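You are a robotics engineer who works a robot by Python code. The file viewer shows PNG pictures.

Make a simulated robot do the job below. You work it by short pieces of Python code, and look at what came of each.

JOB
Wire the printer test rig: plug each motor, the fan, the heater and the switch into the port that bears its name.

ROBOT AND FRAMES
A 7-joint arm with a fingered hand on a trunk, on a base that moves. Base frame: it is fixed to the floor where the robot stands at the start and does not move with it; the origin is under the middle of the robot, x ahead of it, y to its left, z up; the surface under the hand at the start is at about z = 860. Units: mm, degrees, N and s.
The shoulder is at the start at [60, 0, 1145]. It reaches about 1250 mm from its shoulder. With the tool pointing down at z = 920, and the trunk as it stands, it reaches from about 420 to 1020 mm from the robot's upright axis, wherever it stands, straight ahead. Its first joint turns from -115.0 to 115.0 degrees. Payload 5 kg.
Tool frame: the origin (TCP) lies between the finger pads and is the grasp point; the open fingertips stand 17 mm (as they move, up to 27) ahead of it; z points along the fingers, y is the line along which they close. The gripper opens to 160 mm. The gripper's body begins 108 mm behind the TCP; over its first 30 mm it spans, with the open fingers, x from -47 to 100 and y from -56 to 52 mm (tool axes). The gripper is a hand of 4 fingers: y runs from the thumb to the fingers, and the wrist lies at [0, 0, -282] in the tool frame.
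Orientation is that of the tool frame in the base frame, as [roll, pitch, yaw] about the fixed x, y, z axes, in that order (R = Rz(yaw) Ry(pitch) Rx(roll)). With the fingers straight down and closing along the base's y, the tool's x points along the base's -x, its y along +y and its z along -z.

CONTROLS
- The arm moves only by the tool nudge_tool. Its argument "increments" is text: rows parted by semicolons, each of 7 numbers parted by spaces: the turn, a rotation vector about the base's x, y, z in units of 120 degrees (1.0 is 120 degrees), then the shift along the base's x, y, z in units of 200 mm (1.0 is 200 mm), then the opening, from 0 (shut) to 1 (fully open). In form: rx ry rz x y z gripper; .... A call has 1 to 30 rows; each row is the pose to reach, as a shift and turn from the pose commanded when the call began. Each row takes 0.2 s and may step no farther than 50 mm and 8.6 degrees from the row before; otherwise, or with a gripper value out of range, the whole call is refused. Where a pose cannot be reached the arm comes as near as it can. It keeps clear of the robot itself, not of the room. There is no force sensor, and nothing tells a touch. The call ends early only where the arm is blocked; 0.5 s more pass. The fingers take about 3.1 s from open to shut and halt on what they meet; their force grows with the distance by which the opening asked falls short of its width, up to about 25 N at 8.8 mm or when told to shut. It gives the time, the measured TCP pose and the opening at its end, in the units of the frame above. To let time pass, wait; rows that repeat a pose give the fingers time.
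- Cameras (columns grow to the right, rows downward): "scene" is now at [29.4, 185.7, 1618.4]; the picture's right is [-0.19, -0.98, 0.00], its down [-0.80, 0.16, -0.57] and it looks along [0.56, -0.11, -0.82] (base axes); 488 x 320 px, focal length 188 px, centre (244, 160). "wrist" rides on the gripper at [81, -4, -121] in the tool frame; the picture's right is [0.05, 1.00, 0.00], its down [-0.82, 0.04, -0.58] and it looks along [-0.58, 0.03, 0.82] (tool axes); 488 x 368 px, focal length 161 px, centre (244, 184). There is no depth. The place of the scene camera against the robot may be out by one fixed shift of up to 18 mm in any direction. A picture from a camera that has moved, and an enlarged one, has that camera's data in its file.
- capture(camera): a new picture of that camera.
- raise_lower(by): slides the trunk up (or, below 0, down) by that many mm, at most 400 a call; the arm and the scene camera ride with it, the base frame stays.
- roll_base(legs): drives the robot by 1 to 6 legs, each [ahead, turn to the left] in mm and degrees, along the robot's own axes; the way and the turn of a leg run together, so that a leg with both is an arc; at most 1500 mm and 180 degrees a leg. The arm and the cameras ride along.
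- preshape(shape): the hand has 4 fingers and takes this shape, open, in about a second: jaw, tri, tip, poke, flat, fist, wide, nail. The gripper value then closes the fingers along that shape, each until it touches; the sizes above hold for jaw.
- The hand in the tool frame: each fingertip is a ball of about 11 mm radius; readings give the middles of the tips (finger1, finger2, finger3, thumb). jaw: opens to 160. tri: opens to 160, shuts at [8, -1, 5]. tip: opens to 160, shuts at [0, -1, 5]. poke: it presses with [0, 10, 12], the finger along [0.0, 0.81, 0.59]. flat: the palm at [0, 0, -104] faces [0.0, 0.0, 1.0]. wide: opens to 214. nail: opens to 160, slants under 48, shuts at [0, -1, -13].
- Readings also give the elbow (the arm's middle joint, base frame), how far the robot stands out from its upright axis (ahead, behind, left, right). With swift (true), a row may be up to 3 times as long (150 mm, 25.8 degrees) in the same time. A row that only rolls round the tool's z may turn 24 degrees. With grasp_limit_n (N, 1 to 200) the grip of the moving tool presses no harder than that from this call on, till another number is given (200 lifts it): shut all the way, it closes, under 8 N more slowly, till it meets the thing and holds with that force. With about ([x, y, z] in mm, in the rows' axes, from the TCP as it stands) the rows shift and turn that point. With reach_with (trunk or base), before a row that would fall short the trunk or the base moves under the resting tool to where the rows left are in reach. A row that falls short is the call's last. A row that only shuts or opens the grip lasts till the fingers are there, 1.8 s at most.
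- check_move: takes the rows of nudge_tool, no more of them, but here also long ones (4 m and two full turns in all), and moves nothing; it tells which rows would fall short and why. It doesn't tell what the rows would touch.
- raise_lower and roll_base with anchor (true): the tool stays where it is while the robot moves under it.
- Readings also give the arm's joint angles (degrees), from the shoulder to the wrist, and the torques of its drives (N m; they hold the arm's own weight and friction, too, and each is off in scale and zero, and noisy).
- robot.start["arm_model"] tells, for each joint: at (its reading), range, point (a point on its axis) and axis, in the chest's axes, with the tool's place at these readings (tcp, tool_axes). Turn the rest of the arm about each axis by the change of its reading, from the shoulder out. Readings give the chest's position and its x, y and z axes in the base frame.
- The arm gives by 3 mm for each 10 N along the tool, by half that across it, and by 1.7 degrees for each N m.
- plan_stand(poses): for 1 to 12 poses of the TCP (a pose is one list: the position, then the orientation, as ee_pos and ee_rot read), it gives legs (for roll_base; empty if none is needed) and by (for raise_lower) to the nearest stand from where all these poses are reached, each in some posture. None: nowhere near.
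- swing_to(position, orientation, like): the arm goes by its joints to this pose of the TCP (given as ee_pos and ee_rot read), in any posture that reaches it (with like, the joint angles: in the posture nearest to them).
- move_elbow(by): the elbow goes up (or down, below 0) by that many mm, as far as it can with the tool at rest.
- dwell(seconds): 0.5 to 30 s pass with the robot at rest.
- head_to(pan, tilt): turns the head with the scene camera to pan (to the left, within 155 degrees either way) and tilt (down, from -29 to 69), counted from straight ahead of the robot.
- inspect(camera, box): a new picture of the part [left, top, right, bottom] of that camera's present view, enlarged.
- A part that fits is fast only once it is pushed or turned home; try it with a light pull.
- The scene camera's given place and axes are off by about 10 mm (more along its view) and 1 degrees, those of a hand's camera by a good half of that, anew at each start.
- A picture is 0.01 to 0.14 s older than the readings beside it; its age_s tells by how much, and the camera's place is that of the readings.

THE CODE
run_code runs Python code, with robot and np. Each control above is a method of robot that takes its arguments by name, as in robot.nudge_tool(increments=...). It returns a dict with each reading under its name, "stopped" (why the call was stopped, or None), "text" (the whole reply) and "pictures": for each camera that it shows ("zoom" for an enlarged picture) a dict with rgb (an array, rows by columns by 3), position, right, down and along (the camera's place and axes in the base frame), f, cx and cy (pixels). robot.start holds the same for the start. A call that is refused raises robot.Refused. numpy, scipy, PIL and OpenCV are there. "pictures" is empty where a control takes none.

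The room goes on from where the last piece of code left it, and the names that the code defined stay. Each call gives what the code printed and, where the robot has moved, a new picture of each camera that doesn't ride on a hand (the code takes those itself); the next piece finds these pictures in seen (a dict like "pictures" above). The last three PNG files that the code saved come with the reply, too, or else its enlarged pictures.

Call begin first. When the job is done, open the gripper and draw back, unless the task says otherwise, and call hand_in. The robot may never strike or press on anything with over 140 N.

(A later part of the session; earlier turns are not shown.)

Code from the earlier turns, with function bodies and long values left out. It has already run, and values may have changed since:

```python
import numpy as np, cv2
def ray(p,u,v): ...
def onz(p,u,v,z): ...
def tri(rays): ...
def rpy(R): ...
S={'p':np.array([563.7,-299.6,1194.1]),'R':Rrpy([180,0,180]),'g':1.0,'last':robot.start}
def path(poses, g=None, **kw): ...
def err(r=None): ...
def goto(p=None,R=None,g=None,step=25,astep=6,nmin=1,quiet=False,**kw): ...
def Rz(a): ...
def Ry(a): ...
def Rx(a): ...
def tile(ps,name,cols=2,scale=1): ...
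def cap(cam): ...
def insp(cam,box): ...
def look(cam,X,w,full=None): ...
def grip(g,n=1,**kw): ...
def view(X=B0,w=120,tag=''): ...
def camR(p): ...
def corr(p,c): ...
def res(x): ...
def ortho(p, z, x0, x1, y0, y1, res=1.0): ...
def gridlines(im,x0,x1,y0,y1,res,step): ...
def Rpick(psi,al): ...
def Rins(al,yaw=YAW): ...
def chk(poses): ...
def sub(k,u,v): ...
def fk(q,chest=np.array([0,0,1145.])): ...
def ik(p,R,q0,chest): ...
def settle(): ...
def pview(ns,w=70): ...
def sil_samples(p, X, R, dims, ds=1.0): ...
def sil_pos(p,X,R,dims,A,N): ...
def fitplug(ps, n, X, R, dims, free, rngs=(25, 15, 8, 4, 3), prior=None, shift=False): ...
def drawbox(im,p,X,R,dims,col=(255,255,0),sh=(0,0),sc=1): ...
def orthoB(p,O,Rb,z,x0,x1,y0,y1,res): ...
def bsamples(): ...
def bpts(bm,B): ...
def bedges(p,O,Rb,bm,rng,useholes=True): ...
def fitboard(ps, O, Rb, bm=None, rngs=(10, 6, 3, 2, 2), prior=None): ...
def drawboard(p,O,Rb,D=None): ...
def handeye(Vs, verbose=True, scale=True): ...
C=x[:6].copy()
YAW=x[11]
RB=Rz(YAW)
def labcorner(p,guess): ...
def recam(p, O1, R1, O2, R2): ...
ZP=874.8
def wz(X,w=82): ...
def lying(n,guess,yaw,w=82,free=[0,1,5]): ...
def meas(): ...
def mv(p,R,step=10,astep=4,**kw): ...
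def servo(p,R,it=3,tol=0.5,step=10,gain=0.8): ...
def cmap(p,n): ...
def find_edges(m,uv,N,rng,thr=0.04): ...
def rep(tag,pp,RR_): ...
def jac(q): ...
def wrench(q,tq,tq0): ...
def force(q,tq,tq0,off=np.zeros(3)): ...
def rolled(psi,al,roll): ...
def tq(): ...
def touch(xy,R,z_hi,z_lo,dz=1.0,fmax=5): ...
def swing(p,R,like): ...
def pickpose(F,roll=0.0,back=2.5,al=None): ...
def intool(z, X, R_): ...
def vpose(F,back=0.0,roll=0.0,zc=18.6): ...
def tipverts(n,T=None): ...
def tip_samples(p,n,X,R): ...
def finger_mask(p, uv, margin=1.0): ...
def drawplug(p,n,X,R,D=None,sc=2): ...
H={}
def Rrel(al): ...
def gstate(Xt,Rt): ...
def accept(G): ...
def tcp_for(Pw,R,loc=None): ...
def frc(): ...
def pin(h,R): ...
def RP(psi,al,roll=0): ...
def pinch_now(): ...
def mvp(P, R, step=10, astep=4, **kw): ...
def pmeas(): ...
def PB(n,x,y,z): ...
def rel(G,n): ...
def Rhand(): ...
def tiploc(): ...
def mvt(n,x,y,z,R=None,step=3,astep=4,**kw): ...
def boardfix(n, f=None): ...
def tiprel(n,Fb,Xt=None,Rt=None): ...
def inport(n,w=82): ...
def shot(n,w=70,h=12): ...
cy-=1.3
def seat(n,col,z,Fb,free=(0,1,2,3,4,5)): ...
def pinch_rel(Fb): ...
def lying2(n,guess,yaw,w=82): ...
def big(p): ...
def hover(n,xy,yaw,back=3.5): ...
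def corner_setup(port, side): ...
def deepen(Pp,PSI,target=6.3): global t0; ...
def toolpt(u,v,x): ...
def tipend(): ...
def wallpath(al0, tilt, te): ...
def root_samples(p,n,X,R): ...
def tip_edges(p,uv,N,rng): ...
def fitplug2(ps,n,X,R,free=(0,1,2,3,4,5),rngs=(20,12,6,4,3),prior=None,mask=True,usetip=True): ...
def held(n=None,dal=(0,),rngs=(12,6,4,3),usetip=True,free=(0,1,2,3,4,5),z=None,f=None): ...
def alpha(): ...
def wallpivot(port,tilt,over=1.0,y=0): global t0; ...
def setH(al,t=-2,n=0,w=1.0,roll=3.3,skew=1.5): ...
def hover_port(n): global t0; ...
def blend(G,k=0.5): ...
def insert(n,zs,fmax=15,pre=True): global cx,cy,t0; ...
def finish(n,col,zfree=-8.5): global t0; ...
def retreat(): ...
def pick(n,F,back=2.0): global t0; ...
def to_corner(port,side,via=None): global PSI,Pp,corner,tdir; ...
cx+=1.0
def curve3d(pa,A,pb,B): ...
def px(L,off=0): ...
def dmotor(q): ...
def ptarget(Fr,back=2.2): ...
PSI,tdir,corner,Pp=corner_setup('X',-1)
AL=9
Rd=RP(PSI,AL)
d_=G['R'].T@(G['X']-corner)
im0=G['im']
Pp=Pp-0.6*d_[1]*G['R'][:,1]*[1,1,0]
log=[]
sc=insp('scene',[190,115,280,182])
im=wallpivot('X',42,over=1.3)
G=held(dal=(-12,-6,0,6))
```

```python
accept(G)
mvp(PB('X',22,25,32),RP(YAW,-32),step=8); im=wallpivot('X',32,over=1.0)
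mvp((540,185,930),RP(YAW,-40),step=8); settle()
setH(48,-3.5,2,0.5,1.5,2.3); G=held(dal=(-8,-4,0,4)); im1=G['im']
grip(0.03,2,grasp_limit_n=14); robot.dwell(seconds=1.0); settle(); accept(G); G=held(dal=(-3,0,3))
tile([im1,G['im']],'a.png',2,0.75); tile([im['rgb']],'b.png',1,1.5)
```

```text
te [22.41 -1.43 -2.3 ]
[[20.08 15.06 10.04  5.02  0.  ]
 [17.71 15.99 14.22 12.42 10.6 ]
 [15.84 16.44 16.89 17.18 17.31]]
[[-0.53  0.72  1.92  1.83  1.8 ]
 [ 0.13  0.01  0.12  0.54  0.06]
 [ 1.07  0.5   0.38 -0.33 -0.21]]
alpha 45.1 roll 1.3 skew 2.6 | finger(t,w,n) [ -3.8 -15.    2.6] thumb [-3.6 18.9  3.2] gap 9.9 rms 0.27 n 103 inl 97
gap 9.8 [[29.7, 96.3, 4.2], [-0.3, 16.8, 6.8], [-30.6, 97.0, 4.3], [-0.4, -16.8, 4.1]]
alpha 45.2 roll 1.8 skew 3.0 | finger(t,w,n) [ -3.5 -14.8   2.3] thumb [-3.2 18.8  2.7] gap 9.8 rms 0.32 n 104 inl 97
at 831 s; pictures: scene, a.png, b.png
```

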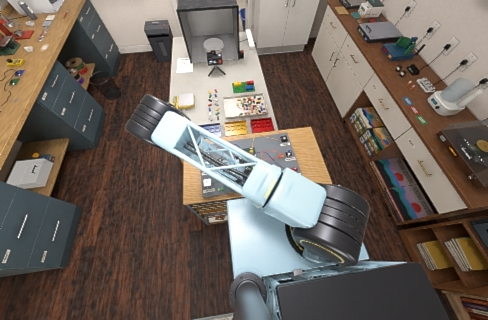

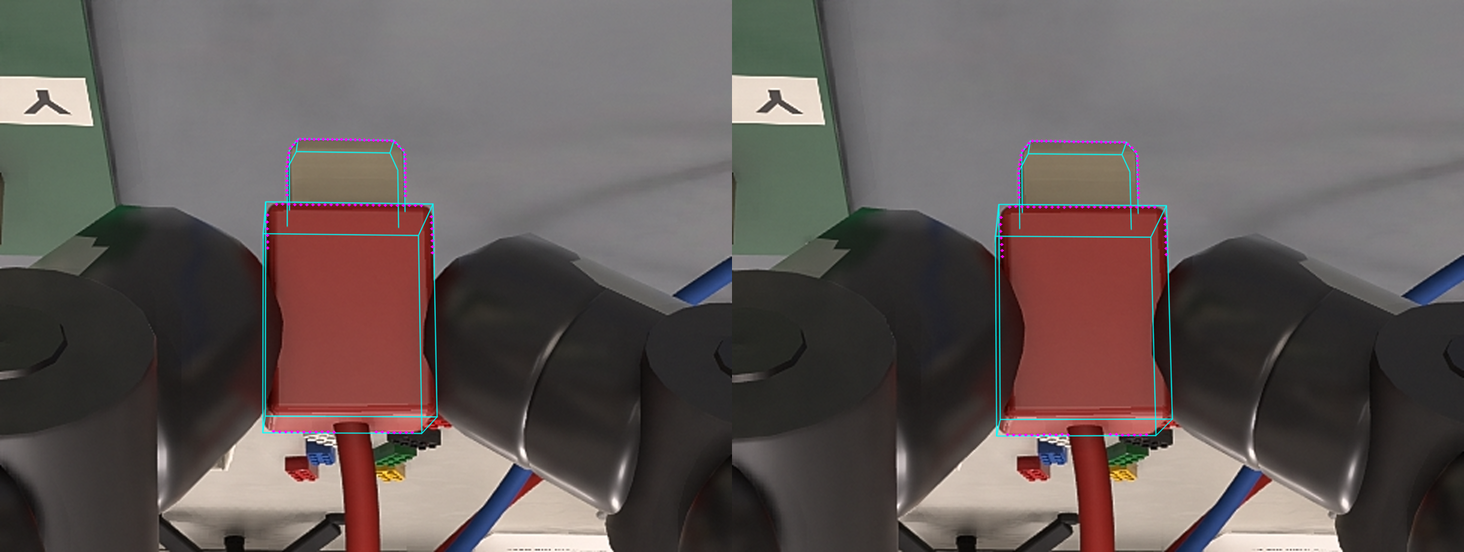

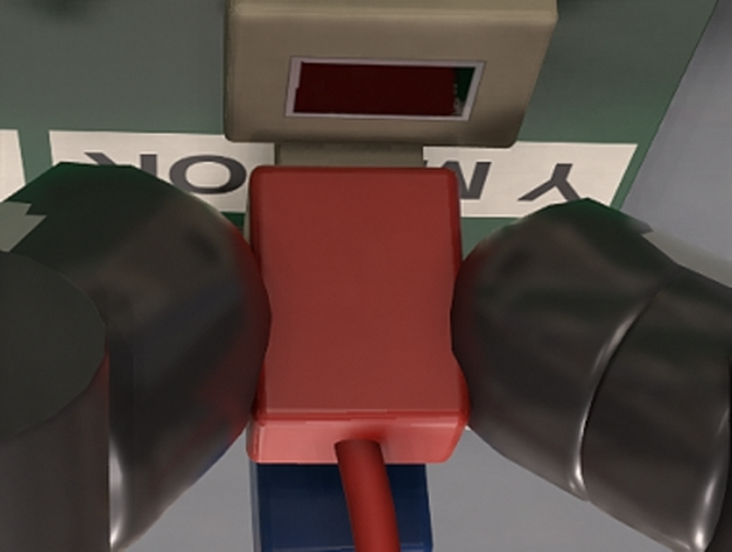

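```python
accept(G)
G,Fb,e,e2=hover_port('X'); print(e,e2)
ft=np.array(S['last']['fingertips']); print([(S['p']+S['R']@q).round(1) for q in ft], pinch_now())
tile([G['im'],cv2.resize(G['f']['rgb'],(976,736))],'a.png',2,0.75)
```

```text
alpha 33.8 roll -2.4 skew 2.7 | finger(t,w,n) [ -3.1 -15.3  -3.6] thumb [-2.6 18.2 -0.5] gap 9.8 rms 0.28 n 89 inl 77
  tip vs hole [-1.37 -1.08  7.43] lean x 0.1 y 0.0 yaw 0.0 | port shift [1.26 0.47 0.37] rms 0.26 n 150
  tip vs hole [-10.23  -1.81   8.8 ] lean x -11.2 y -0.1 yaw 4.7 | port shift [1.26 0.47 0.37] rms 0.26 n 150
[-1.37 -1.08  7.43] [-10.23  -1.81   8.8 ]
[array([525. , 217.1, 905.9]), array([553.8, 140.9, 921.9]), array([567.7, 218.7, 947.6]), array([554.5, 107.2, 922.1])] [553.49 124.27 922.13]
at 835 s; pictures: scene, a.png
```

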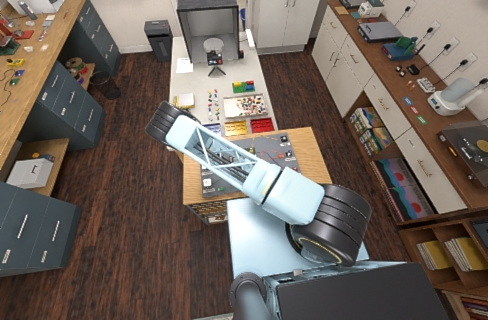

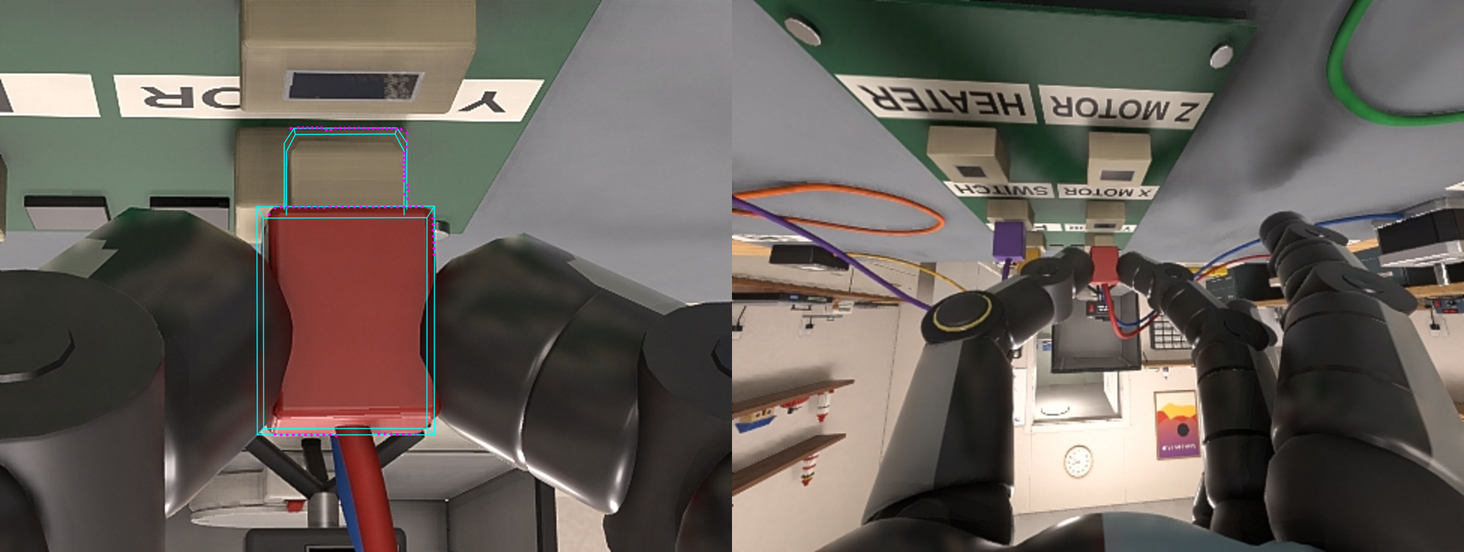

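```python
ims=insert('X',(0,-2,-4,-6),fmax=10); print(cx,cy)
tile([i['rgb'] if isinstance(i,dict) else i for i in ims],'a.png',3,1.0)
```

```text
tip vs hole [-1.1  -0.48  3.54] lean x 0.1 y 0.0 yaw 0.0 | port shift [ 0.63  0.08 -0.49] rms 0.24 n 101
  tip vs hole [0.29 0.57 2.25] lean x 0.1 y 0.0 yaw 0.0 | port shift [ 0.55 -0.35 -0.07] rms 0.28 n 106
F [-0.26 -0.12  0.21] gap 9.8 [ -0.3  16.8   6.8  -0.4 -16.8   4.1]
0 F [-0.7   0.03  0.16] gap 9.8 [ -0.3  16.8   6.8  -0.4 -16.8   4.1]
-2 F [-0.5  -0.19  2.6 ] gap 9.8 [ -0.3  16.8   6.8  -0.4 -16.8   4.1]
-4 F [-0.39  0.5   5.  ] gap 10.0 [ -0.3  16.8   6.8  -0.4 -16.8   4.1]
-6 F [-0.57  1.61  9.4 ] gap 10.8 [ -0.3  16.8   6.7  -0.4 -16.8   4.1]
0.282309498545629 -0.06804273332506872
at 842 s; pictures: scene, a.png
```

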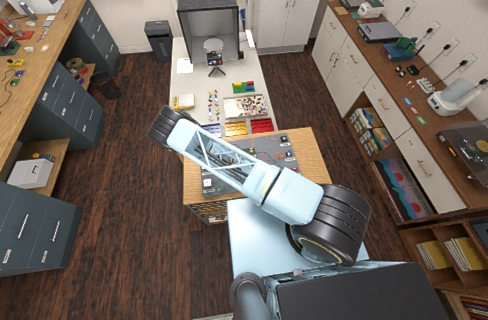

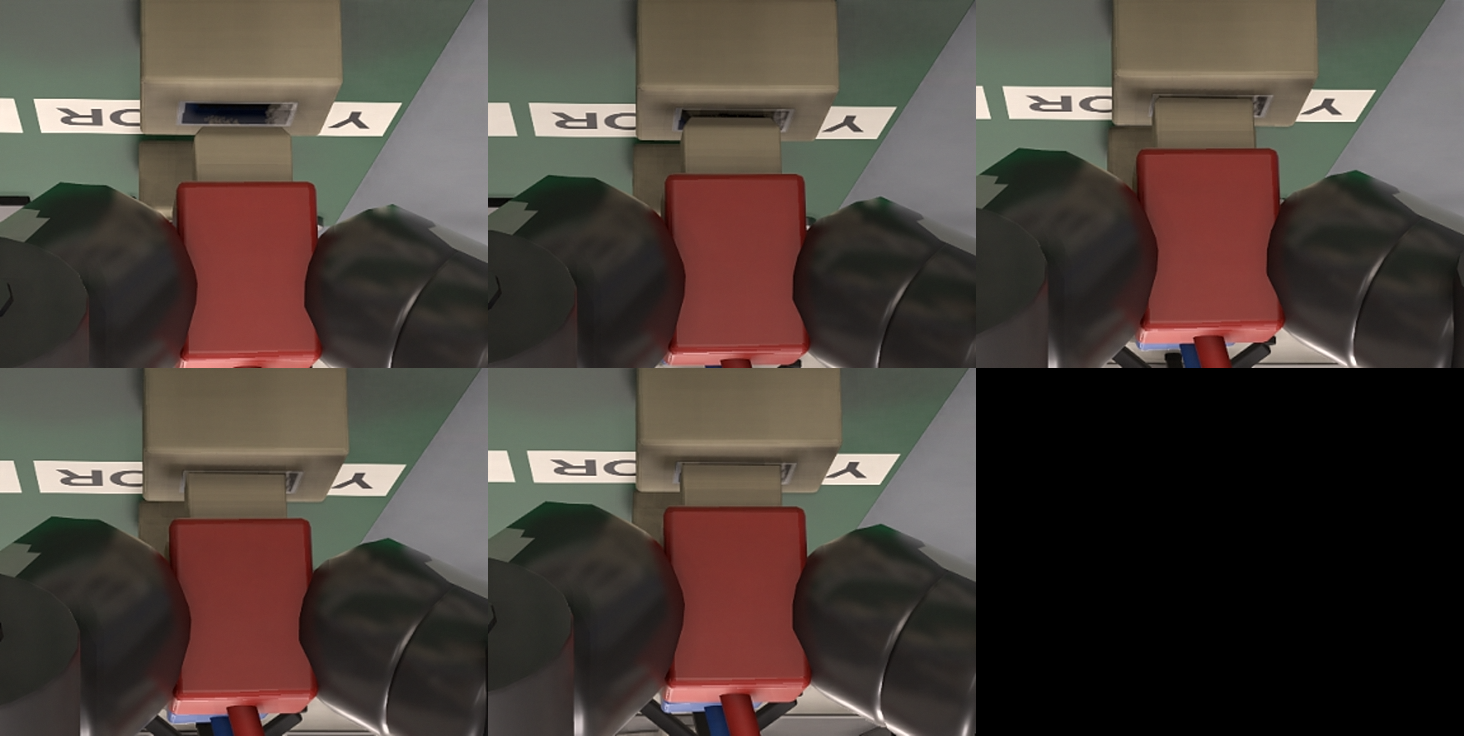

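```python
cy+=0.3
ims=insert('X',(-7.5,-9,-10.5,-12,-13.5),fmax=16,pre=False)
tile([i['rgb'] if isinstance(i,dict) else i for i in ims],'a.png',3,1.0)
ft=np.array(S['last']['fingertips']); print([(S['p']+S['R']@q).round(1) for q in ft], pmeas())
```

```text
-7.5 F [-0.29  2.88 13.18] gap 11.2 [ -0.3  16.8   6.7  -0.4 -16.8   4.1]
-9 F [-0.76  2.4  10.73] gap 11.4 [ -0.3  16.8   6.7  -0.4 -16.8   4.1]
-10.5 F [-1.25  1.19  9.44] gap 11.5 [ -0.3  16.8   6.7  -0.4 -16.8   4.1]
-12 F [-0.75  2.08  9.06] gap 11.5 [ -0.3  16.8   6.7  -0.4 -16.8   4.1]
-13.5 F [-0.8   3.09 12.74] gap 11.5 [ -0.3  16.8   6.7  -0.4 -16.8   4.1]
[array([525.2, 217.3, 885.4]), array([554. , 141.1, 901.4]), array([568. , 219. , 927.1]), array([554.8, 107.4, 901.6])] [552.13 123.76 905.37]
at 847 s; pictures: scene, a.png
```

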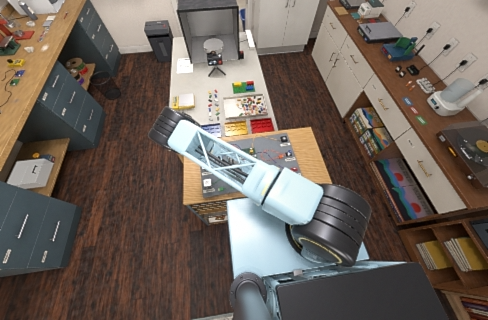

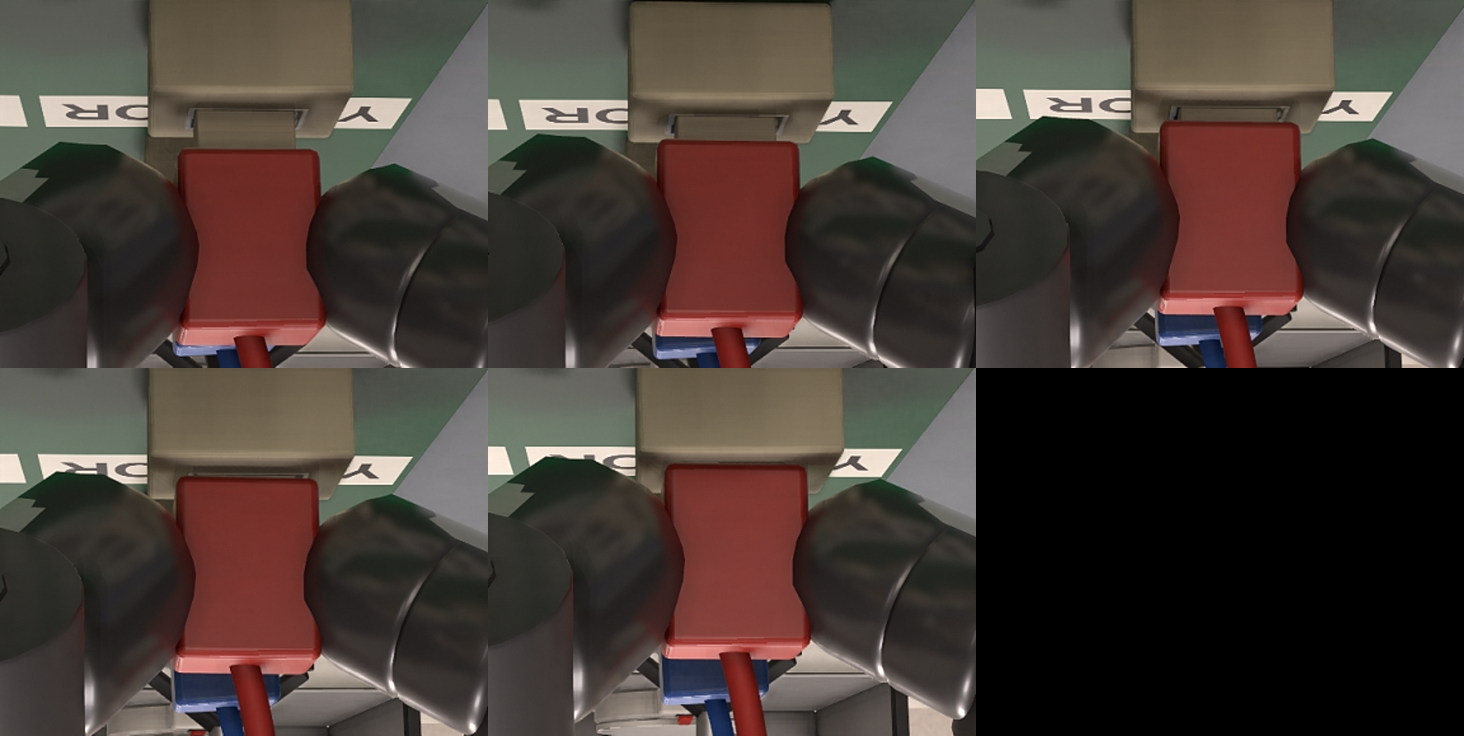

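```python
ims=finish('X','red',zfree=-9)
tile(ims,'a.png',2,0.7)
```

```text
gap 31.6 [[29.8, 123.5, -14.1], [-0.3, 26.9, 7.3], [-29.6, 125.2, -15.1], [0.0, -28.2, 3.6]]
F [-1.36 -0.32  2.29] gap 32.0 [ -0.3  26.9   7.3  -0.1 -28.7   4.2]
X front face vs port top [ 0.11 -0.31 -0.07] lean x 0.6 y -0.2 yaw -0.9 rms 0.71 n 155
pinch [-0.76  0.19 15.86]
gap 14.5 [[30.0, 107.0, -1.4], [0.2, 14.7, 4.6], [-29.3, 106.8, -1.3], [-0.8, -19.7, 3.4]]
2 [ 2.27 -1.6   2.54] 14.2
4 [ 2.63 -2.97  9.46] 14.3
6 [ 2.91 -1.42 12.23] 14.7
7.5 [ 2.89 -1.3  15.29] 14.8
9 [ 3.34 -1.13 20.31] 14.6
10.5 [ 3.41 -1.11 23.96] 14.8
F [ 2.99 -1.02 24.28] gap 14.8 [  0.2  14.7   4.6  -0.1 -18.3   4. ]
pull 0 [ 0.57 -1.14 -3.81]
F [ 0.3  -1.18 -3.34] gap 14.3 [  0.2  14.7   4.6   0.2 -19.    3.5]
gap 33.6 [[30.0, 123.3, -13.9], [0.4, 28.4, 7.1], [-30.1, 123.8, -14.2], [0.4, -30.5, 4.5]]
F [-0.02  0.03 -0.16] gap 33.6 [  0.4  28.4   7.1   0.4 -30.5   4.5]
X front face vs port top [ 0.06 -0.12 -0.  ] lean x 1.2 y -1.0 yaw -0.7 rms 0.62 n 159
at 868 s; pictures: scene, a.png
```

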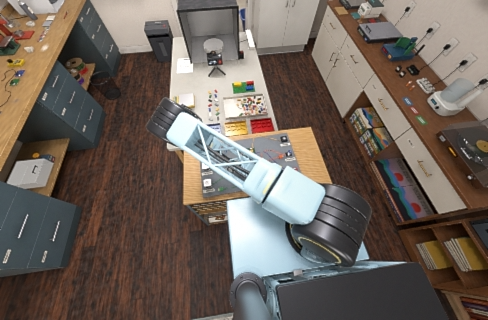

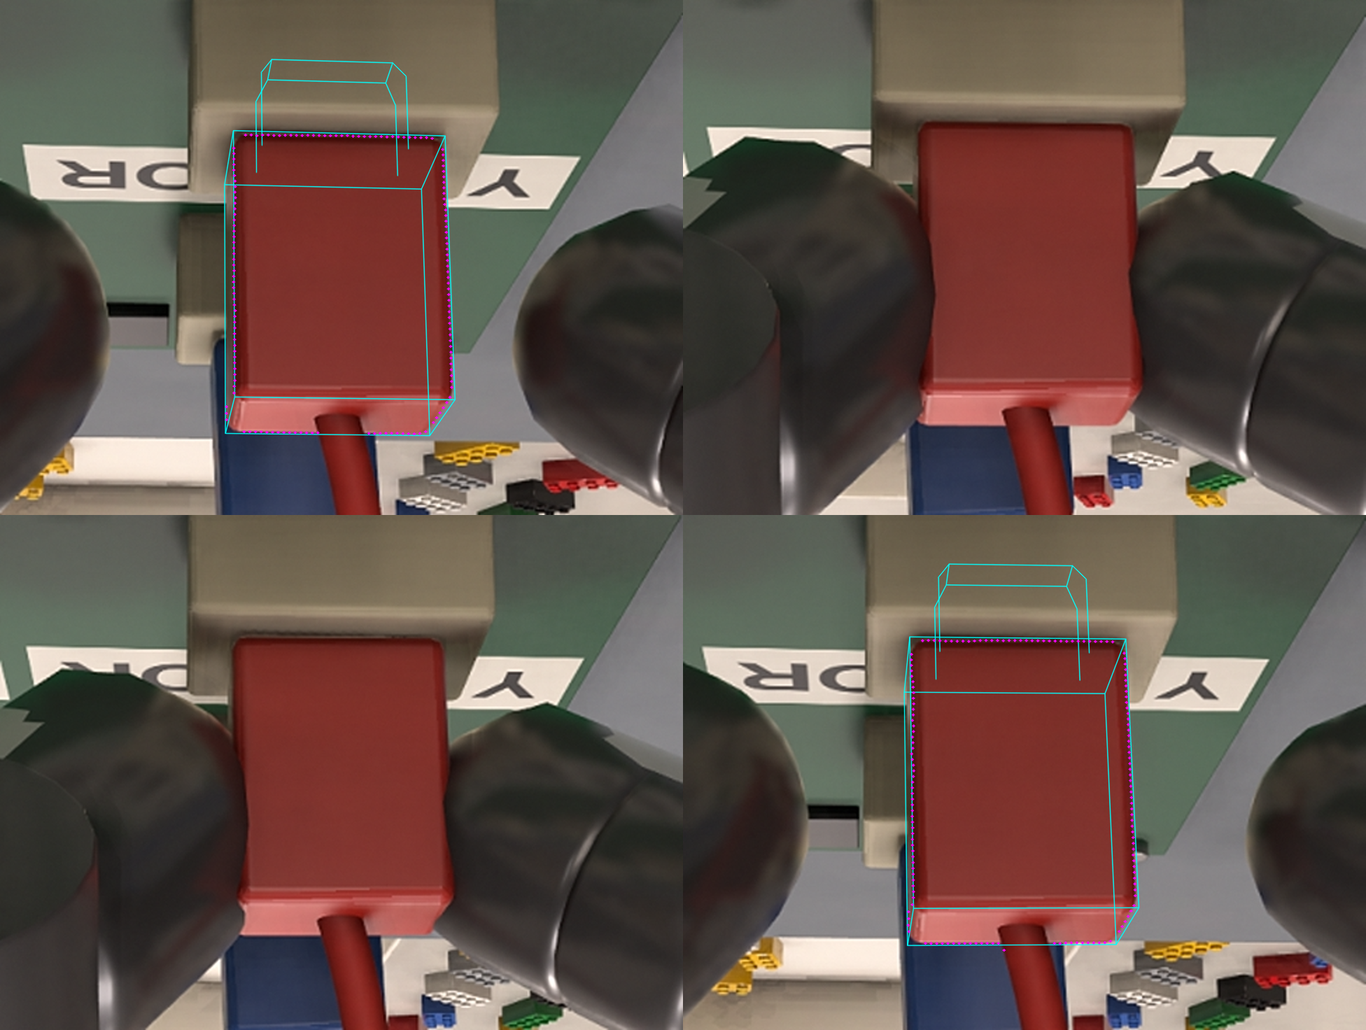

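```python
fs=retreat(); mvp(pinch_now()+RB@[-10,10,65],RP(YAW,-5)); settle(); print(pinch_now())
mvp((470,60,1030),RP(YAW,0),step=15); mvp((520,-60,1040),RP(YAW,0),step=15); settle()
f=cap('wrist'); sc=insp('scene',[220,125,310,192])
tile([fs[0]['rgb'],fs[1]['rgb']],'a.png',2,1.5); tile([f['rgb']],'b.png',1,2); tile([sc['rgb']],'c.png',1,2)
```

```text
[ 481.32  132.63 1019.5 ]
at 879 s; pictures: scene, a.png, b.png, c.png
```

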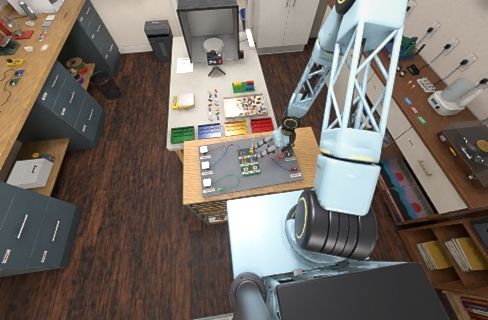

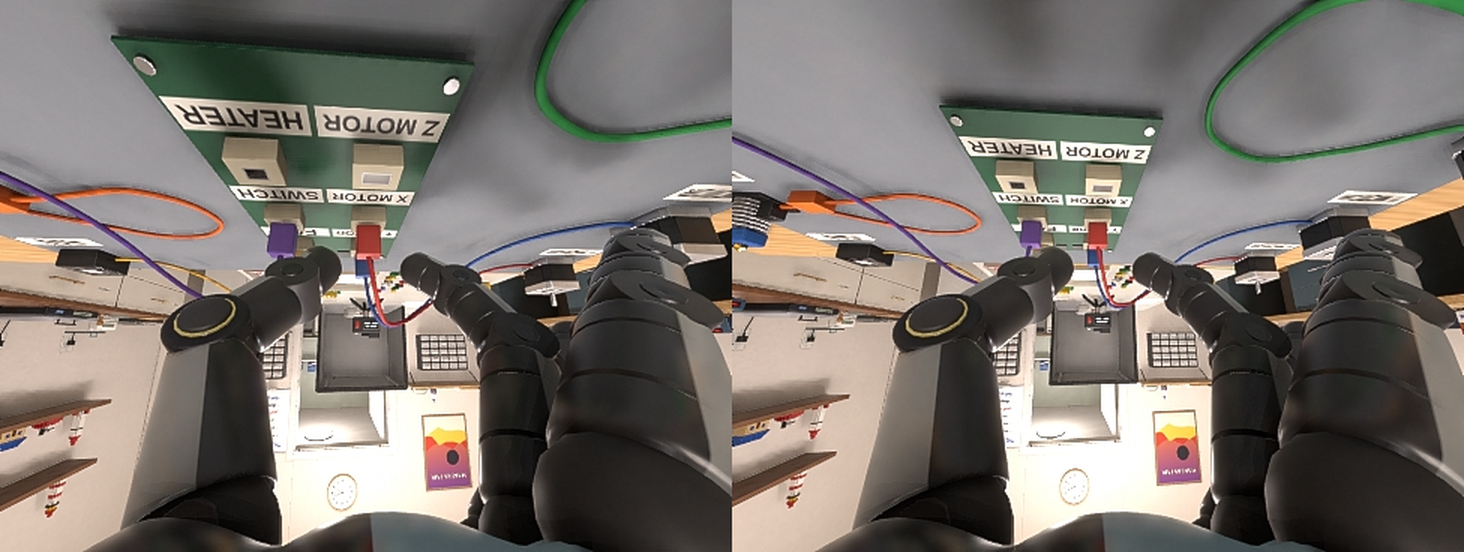

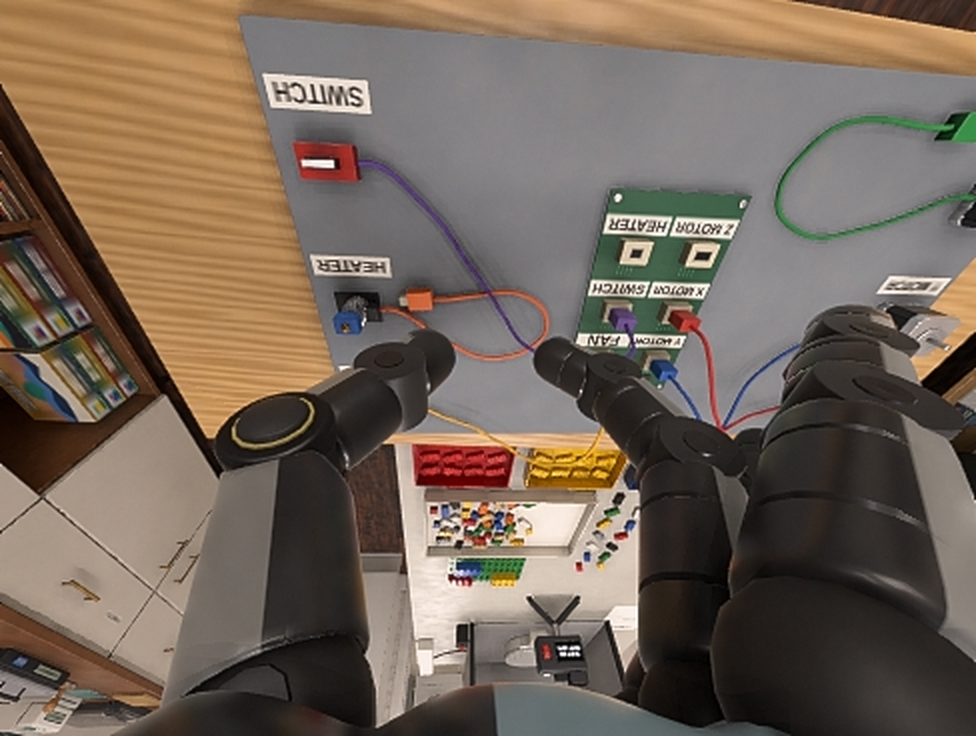

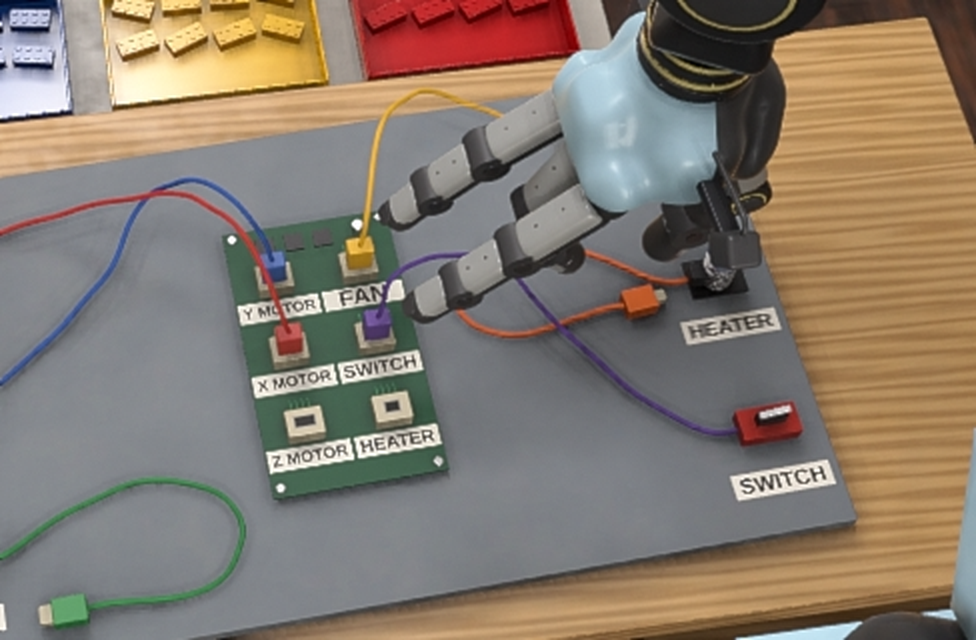

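```python
fA=corr(f,C); zA=corr(insp('wrist',[135,45,335,205]),C)
mvp((590,-70,1030),RP(YAW,0),step=15); settle()
fB=corr(cap('wrist'),C); zB=corr(insp('wrist',[100,0,340,180]),C)
tile([zA['rgb']],'a.png',1,2); tile([zB['rgb']],'b.png',1,2)
```

```text
at 881 s; pictures: scene, a.png, b.png
```

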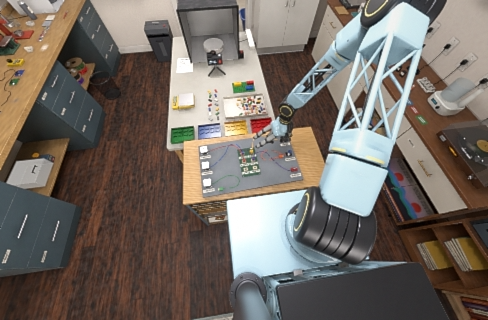

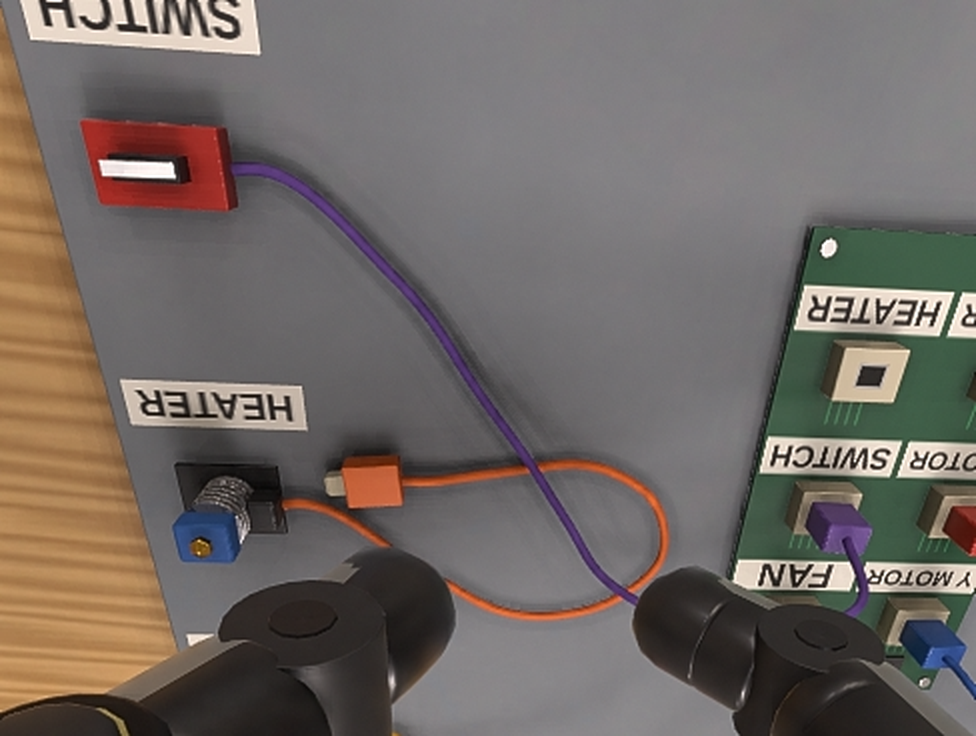

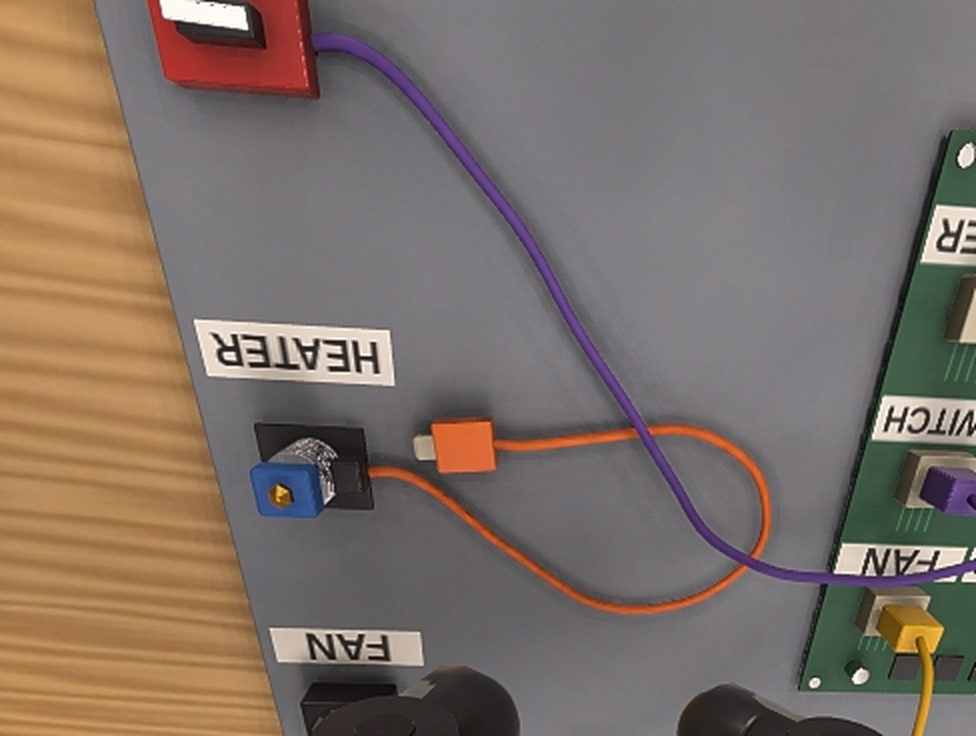

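```python
h2=lambda L:[(u/2,v/2) for u,v in L]
for nm,a,b in [('sw corner',(98,204),(166,79)),('sw corner2',(222,209),(303,84)),('lever',(100,177),(163,18)),('lever2',(173,180),(248,30)),('nozzle',(200,547),(279,496)),('hbase',(176,464),(256,424)),('hbase2',(286,532),(373,508))]:
    X_,e_=tri([ray(zA,a[0]/2,a[1]/2),ray(zB,b[0]/2,b[1]/2)]); print(nm,X_.round(1),np.round(e_,1))
pa=h2([(235,169),(270,173),(320,202),(375,260),(425,315),(470,380),(510,435),(550,495),(585,555),(610,582),(635,598)])
pb=h2([(350,47),(420,100),(505,210),(560,295),(620,395),(660,460),(700,525),(740,558)])
print(curve3d(zA,pa,zB,pb).round(0))
oc=np.array([onz(zB,u,v,ZP+1.6) for u,v in h2([(370,472),(410,478),(470,520),(530,565),(590,603),(640,610),(700,595),(745,565),(767,520),(755,470),(715,438),(670,429),(600,438),(540,444),(497,445)])]); print(oc.round(0), np.linalg.norm(np.diff(oc,axis=0),axis=1).sum())
Xo=onz(zB,232,222,ZP+11.5); print(Xo)
F=lying2('orange',np.array([Xo[0],Xo[1],ZP+5.78]),-80); tile([F['im']],'a.png',1,0.8)
```

```text
sw corner [ 474.8 -197.5  883.1] [0.5 0.5]
sw corner2 [ 472.4 -158.5  886.3] [0.3 0.3]
lever [ 465.7 -188.3  899.5] [0.4 0.4]
lever2 [ 464.9 -168.7  895.8] [0.5 0.5]
nozzle [ 579.4 -173.8  913.2] [0. 0.]
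hbase [ 565.3 -192.9  872.6] [0.3 0.3]
hbase2 [ 592.8 -152.7  872.2] [0.4 0.4]
[[ 462. -146.  877.    0.]
 [ 471. -127.  877.    0.]
 [ 494. -101.  882.    0.]
 [ 514.  -82.  886.    0.]
 [ 541.  -59.  891.    0.]
 [ 560.  -43.  899.    0.]
 [ 578.  -27.  912.    0.]
 [ 586.  -12.  920.    0.]]
[[ 578. -151.  876.]
 [ 579. -136.  876.]
 [ 593. -113.  876.]
 [ 610.  -88.  876.]
 [ 625.  -61.  876.]
 [ 627.  -38.  876.]
 [ 618.  -12.  876.]
 [ 603.    5.  876.]
 [ 583.    9.  876.]
 [ 564.   -1.  876.]
 [ 554.  -19.  876.]
 [ 553.  -37.  876.]
 [ 558.  -63.  876.]
 [ 562.  -86.  876.]
 [ 564. -103.  876.]] 323.5009212844215
[ 562.83 -114.05  886.3 ]
orange [ 564.19 -114.1   880.58] yaw -82.6 rms 0.13 n 92 in tool [ 29.7  -49.62 151.9 ]
at 881 s; pictures: scene, a.png
```

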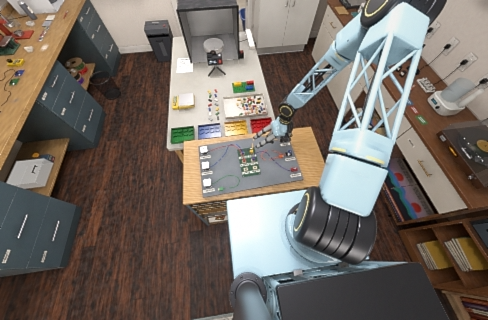

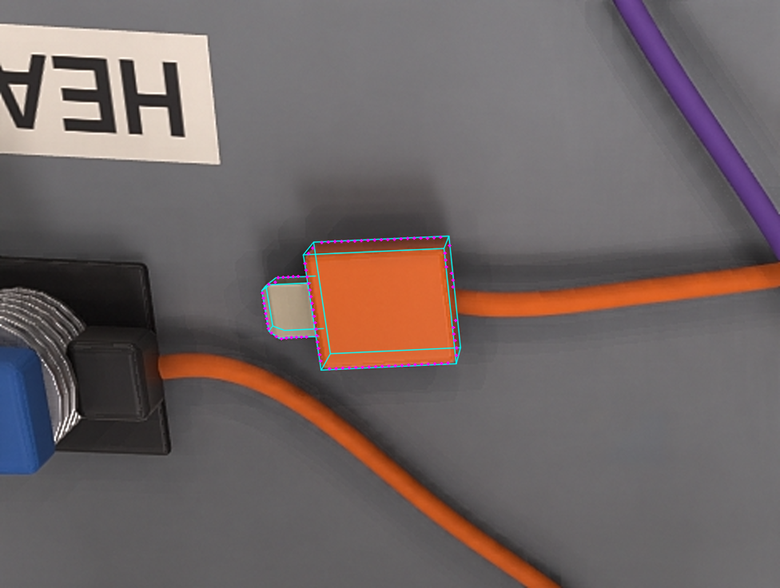

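```python
def vpose2(F,back,dpsi,dy=0.0):
    t,w,n=F['R'].T; psi=rpy(F['R'])[2]-180+dpsi
    R=rolled(psi,0,0); p=F['X']-t*back-R@[0,0.3-dy,0]; p[2]=ZP+18.6
    return p,R
DPS=-4.5
p,R=vpose2(F,2.0,DPS,2.0)
mvp((570,-100,1020),RP(YAW+45,0),step=15,astep=6)
mv(p+[0,0,110],R,step=20,astep=6); grip(0.14,2); mv(p+[0,0,40],R,step=12)
F=lying2('orange',F['X'],F['yaw']); p,R=vpose2(F,2.0,DPS,2.0)
mv(p+[0,0,14],R,step=8); F=lying2('orange',F['X'],F['yaw'])
sc=insp('scene',[255,140,315,182])
tile([F['im'],cv2.resize(F['f']['rgb'],(976,736))],'a.png',2,0.75); tile([sc['rgb']],'b.png',1,2)
ft=np.array(S['last']['fingertips']); print([(S['p']+S['R']@q).round(1) for q in ft])
```

```text
gap 21.8 [[29.7, 121.8, -13.2], [-0.5, 21.0, 6.1], [-29.6, 122.4, -12.8], [-0.2, -23.3, 3.6]]
orange [ 562.11 -114.    880.58] yaw -82.5 rms 0.47 n 130 in tool [ 2.86 -0.69 52.59]
orange [ 561.97 -114.15  880.58] yaw -82.5 rms 0.54 n 149 in tool [ 3.24 -2.04 26.72]
[array([ 440. , -148. ,  920.6]), array([ 538.1, -113.3,  901.5]), array([436.4, -88.8, 920.2]), array([ 583.4, -110.7,  903.8])]
at 890 s; pictures: scene, a.png, b.png
```

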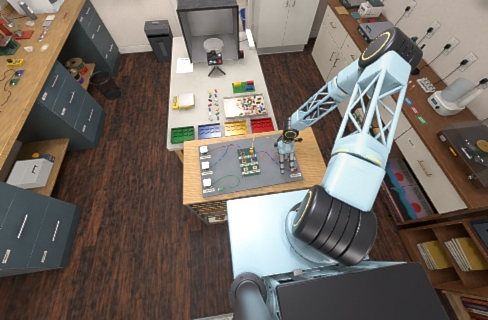

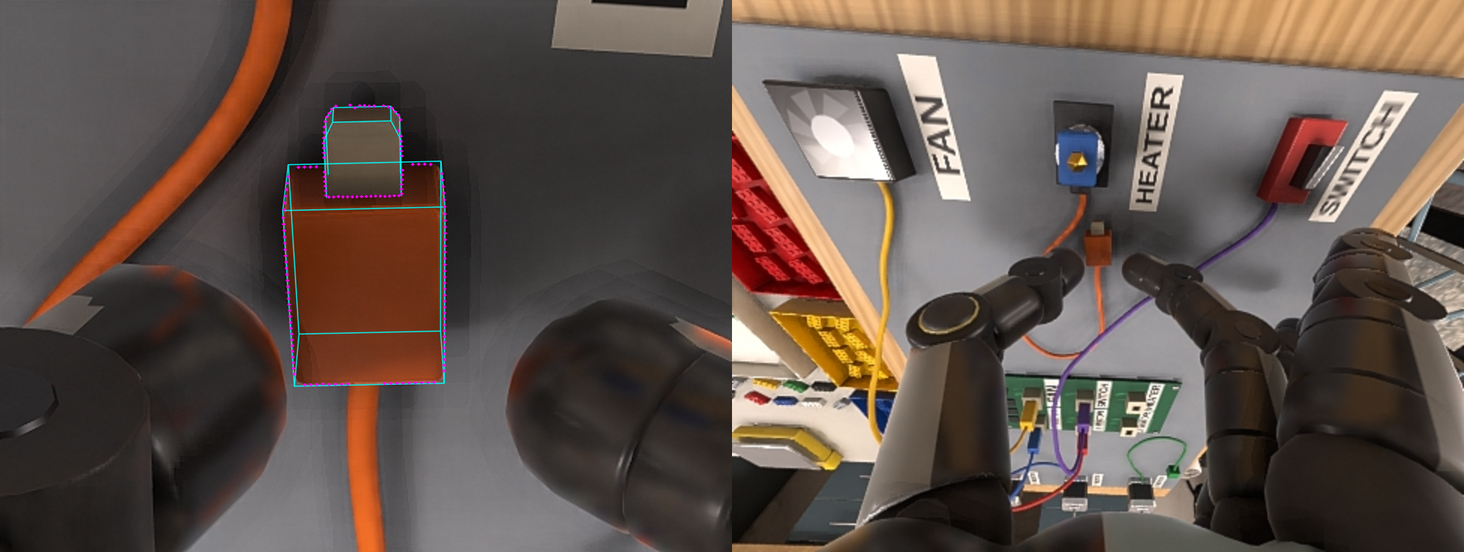

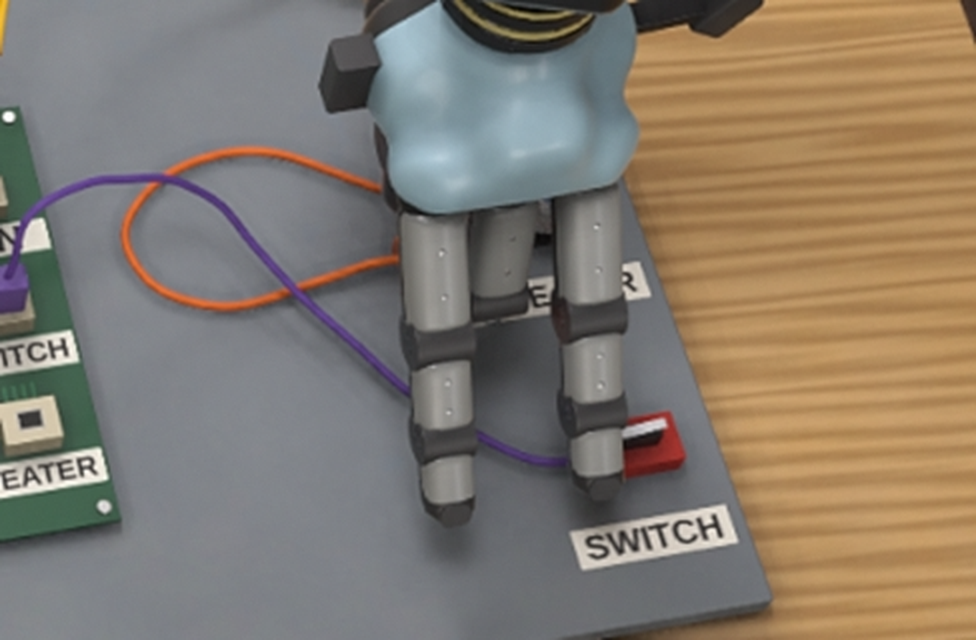

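```python
Xt=F['Xt']; p=p+R@[(Xt[0]-2.2)*0.9,(Xt[1]+1.4)*0.9,0]
mv(p+[0,0,7],R,step=4); mv(p+[0,0,4],R); settle(); t0=tq()
for dz in np.arange(2.4,-3.5,-0.6):
    mv(p+[0,0,dz],R); Fz=frc()
    if Fz[2]>2.8: break
print('touch',round(dz,1),meas()[0]-p,Fz)
H['n']='orange'; setH(0,-2.2,8.3,1.4,0,4.5); G0=held(); print(G0['X'],rpy(G0['R']))
tile([G0['im'],cv2.resize(G0['f']['rgb'],(976,736))],'a.png',2,0.75)
```

```text
touch -0.0 [-1.08 -1.19  1.8 ] [-0.48  0.5   4.43]
alpha 0.9 roll -0.1 skew 4.2 | finger(t,w,n) [ -4.1 -23.8   8.3] thumb [-0.8 21.5 10.4] gap 22.3 rms 0.27 n 141 inl 131
[ 562.84 -115.13  881.53] [  0.14   0.99 -82.68]
at 894 s; pictures: scene, a.png
```

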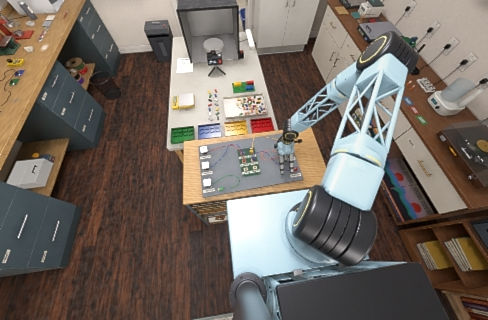

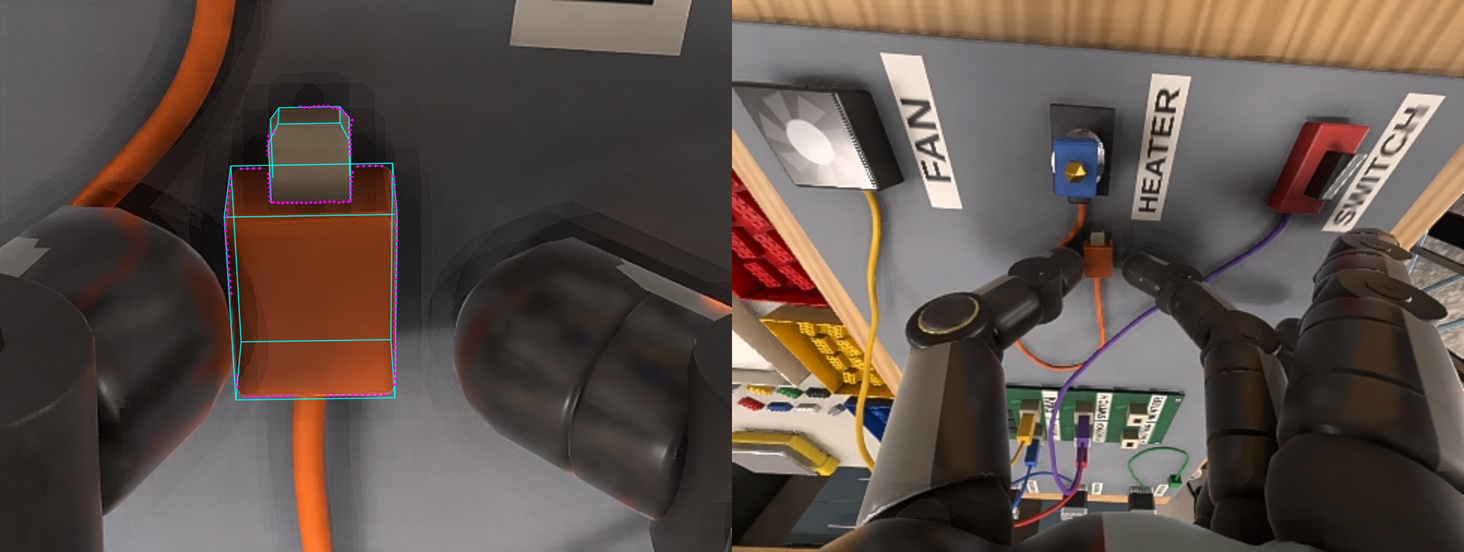

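```python
accept(G0)
mv(p+[0,0,2],R); p2=p+R@[0,6,0]; mv(p2+[0,0,2],R,step=2); p2=p2-R@[0,1.5,0]; mv(p2+[0,0,3],R); settle(); t0=tq()
for dz in np.arange(1.8,-3.5,-0.6):
    mv(p2+[0,0,dz],R); Fz=frc()
    if Fz[2]>2.8: break
print('touch',round(dz,1),meas()[0]-p2,Fz)
G0=held(); print(G0['X'],rpy(G0['R']))
tile([G0['im'],cv2.resize(G0['f']['rgb'],(976,736))],'a.png',2,0.75)
```

```text
touch -0.6 [-1.19 -0.76  0.5 ] [1.92 0.02 2.93]
alpha 1.1 roll 0.7 skew 0.7 | finger(t,w,n) [ -0.9 -21.8   7.9] thumb [-0.4 23.6  9.3] gap 22.7 rms 0.38 n 156 inl 152
[ 557.16 -114.8   880.44] [  0.95   1.1  -86.29]
at 899 s; pictures: scene, a.png
```

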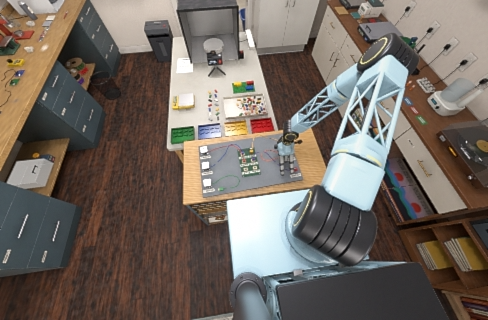

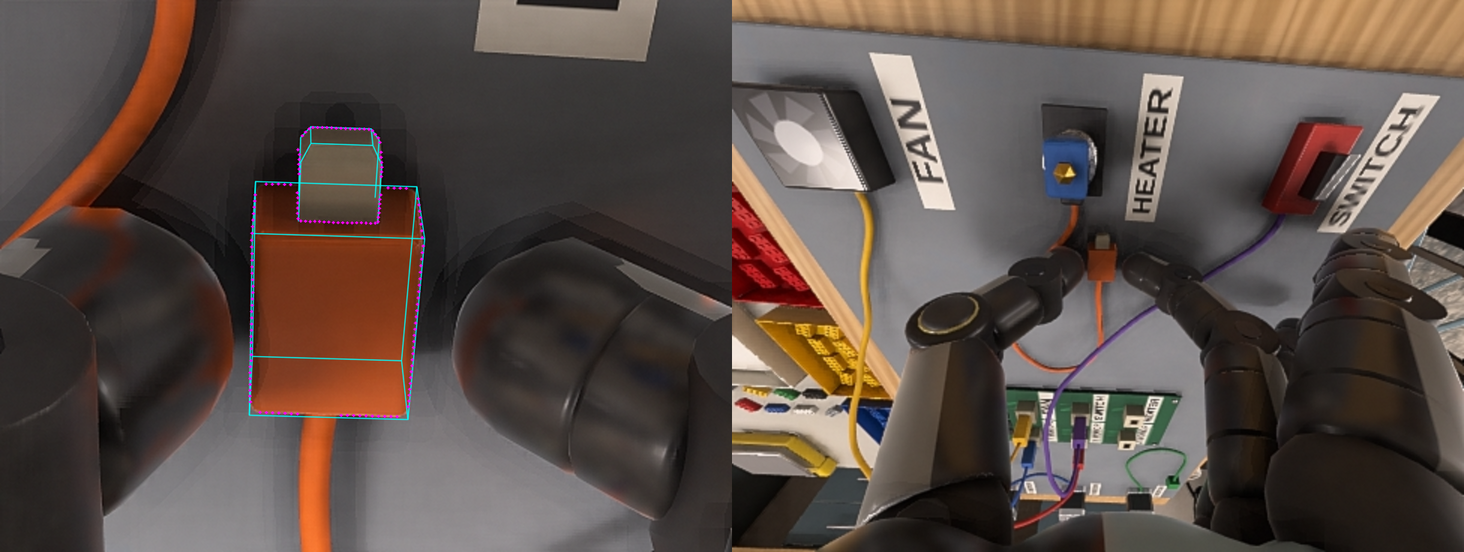

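```python
accept(G0)
R2=Rz(-2)@R; p3=p2+R@[-1.7,0,0]
mv(p2+[0,0,2.5],R); mv(p3+[0,0,2.5],R2); settle(); t0=tq()
for dz in np.arange(1.2,-3.5,-0.6):
    mv(p3+[0,0,dz],R2); Fz=frc()
    if Fz[2]>2.8: break
print('touch',round(dz,1),meas()[0]-p3,Fz)
grip(0.0,1,grasp_limit_n=5)
mv(p3+[0,0,22],R2,step=6); settle(); print(S['last']['fingertips'])
setH(0,-2.3,8.3,0.8,0.5,2.5); G=held()
tile([G['im'],cv2.resize(G['f']['rgb'],(976,736))],'a.png',2,0.75)
```

```text
touch -0.6 [-1.2  -0.36  1.2 ] [-0.35  0.02  5.12]
gap 13.2 [[30.0, 121.3, -11.0], [0.4, 16.8, 6.4], [-30.5, 120.2, -11.8], [-0.6, -21.1, 3.8]]
[[29.6, 111.2, -3.9], [0.0, 16.0, 6.2], [-29.6, 102.2, 1.4], [-0.3, -20.1, 3.4]]
alpha 0.6 roll -3.7 skew 2.6 | finger(t,w,n) [ -4.2 -15.9   6. ] thumb [-2.6 20.  10.3] gap 13.3 rms 0.36 n 117 inl 117
at 905 s; pictures: scene, a.png
```

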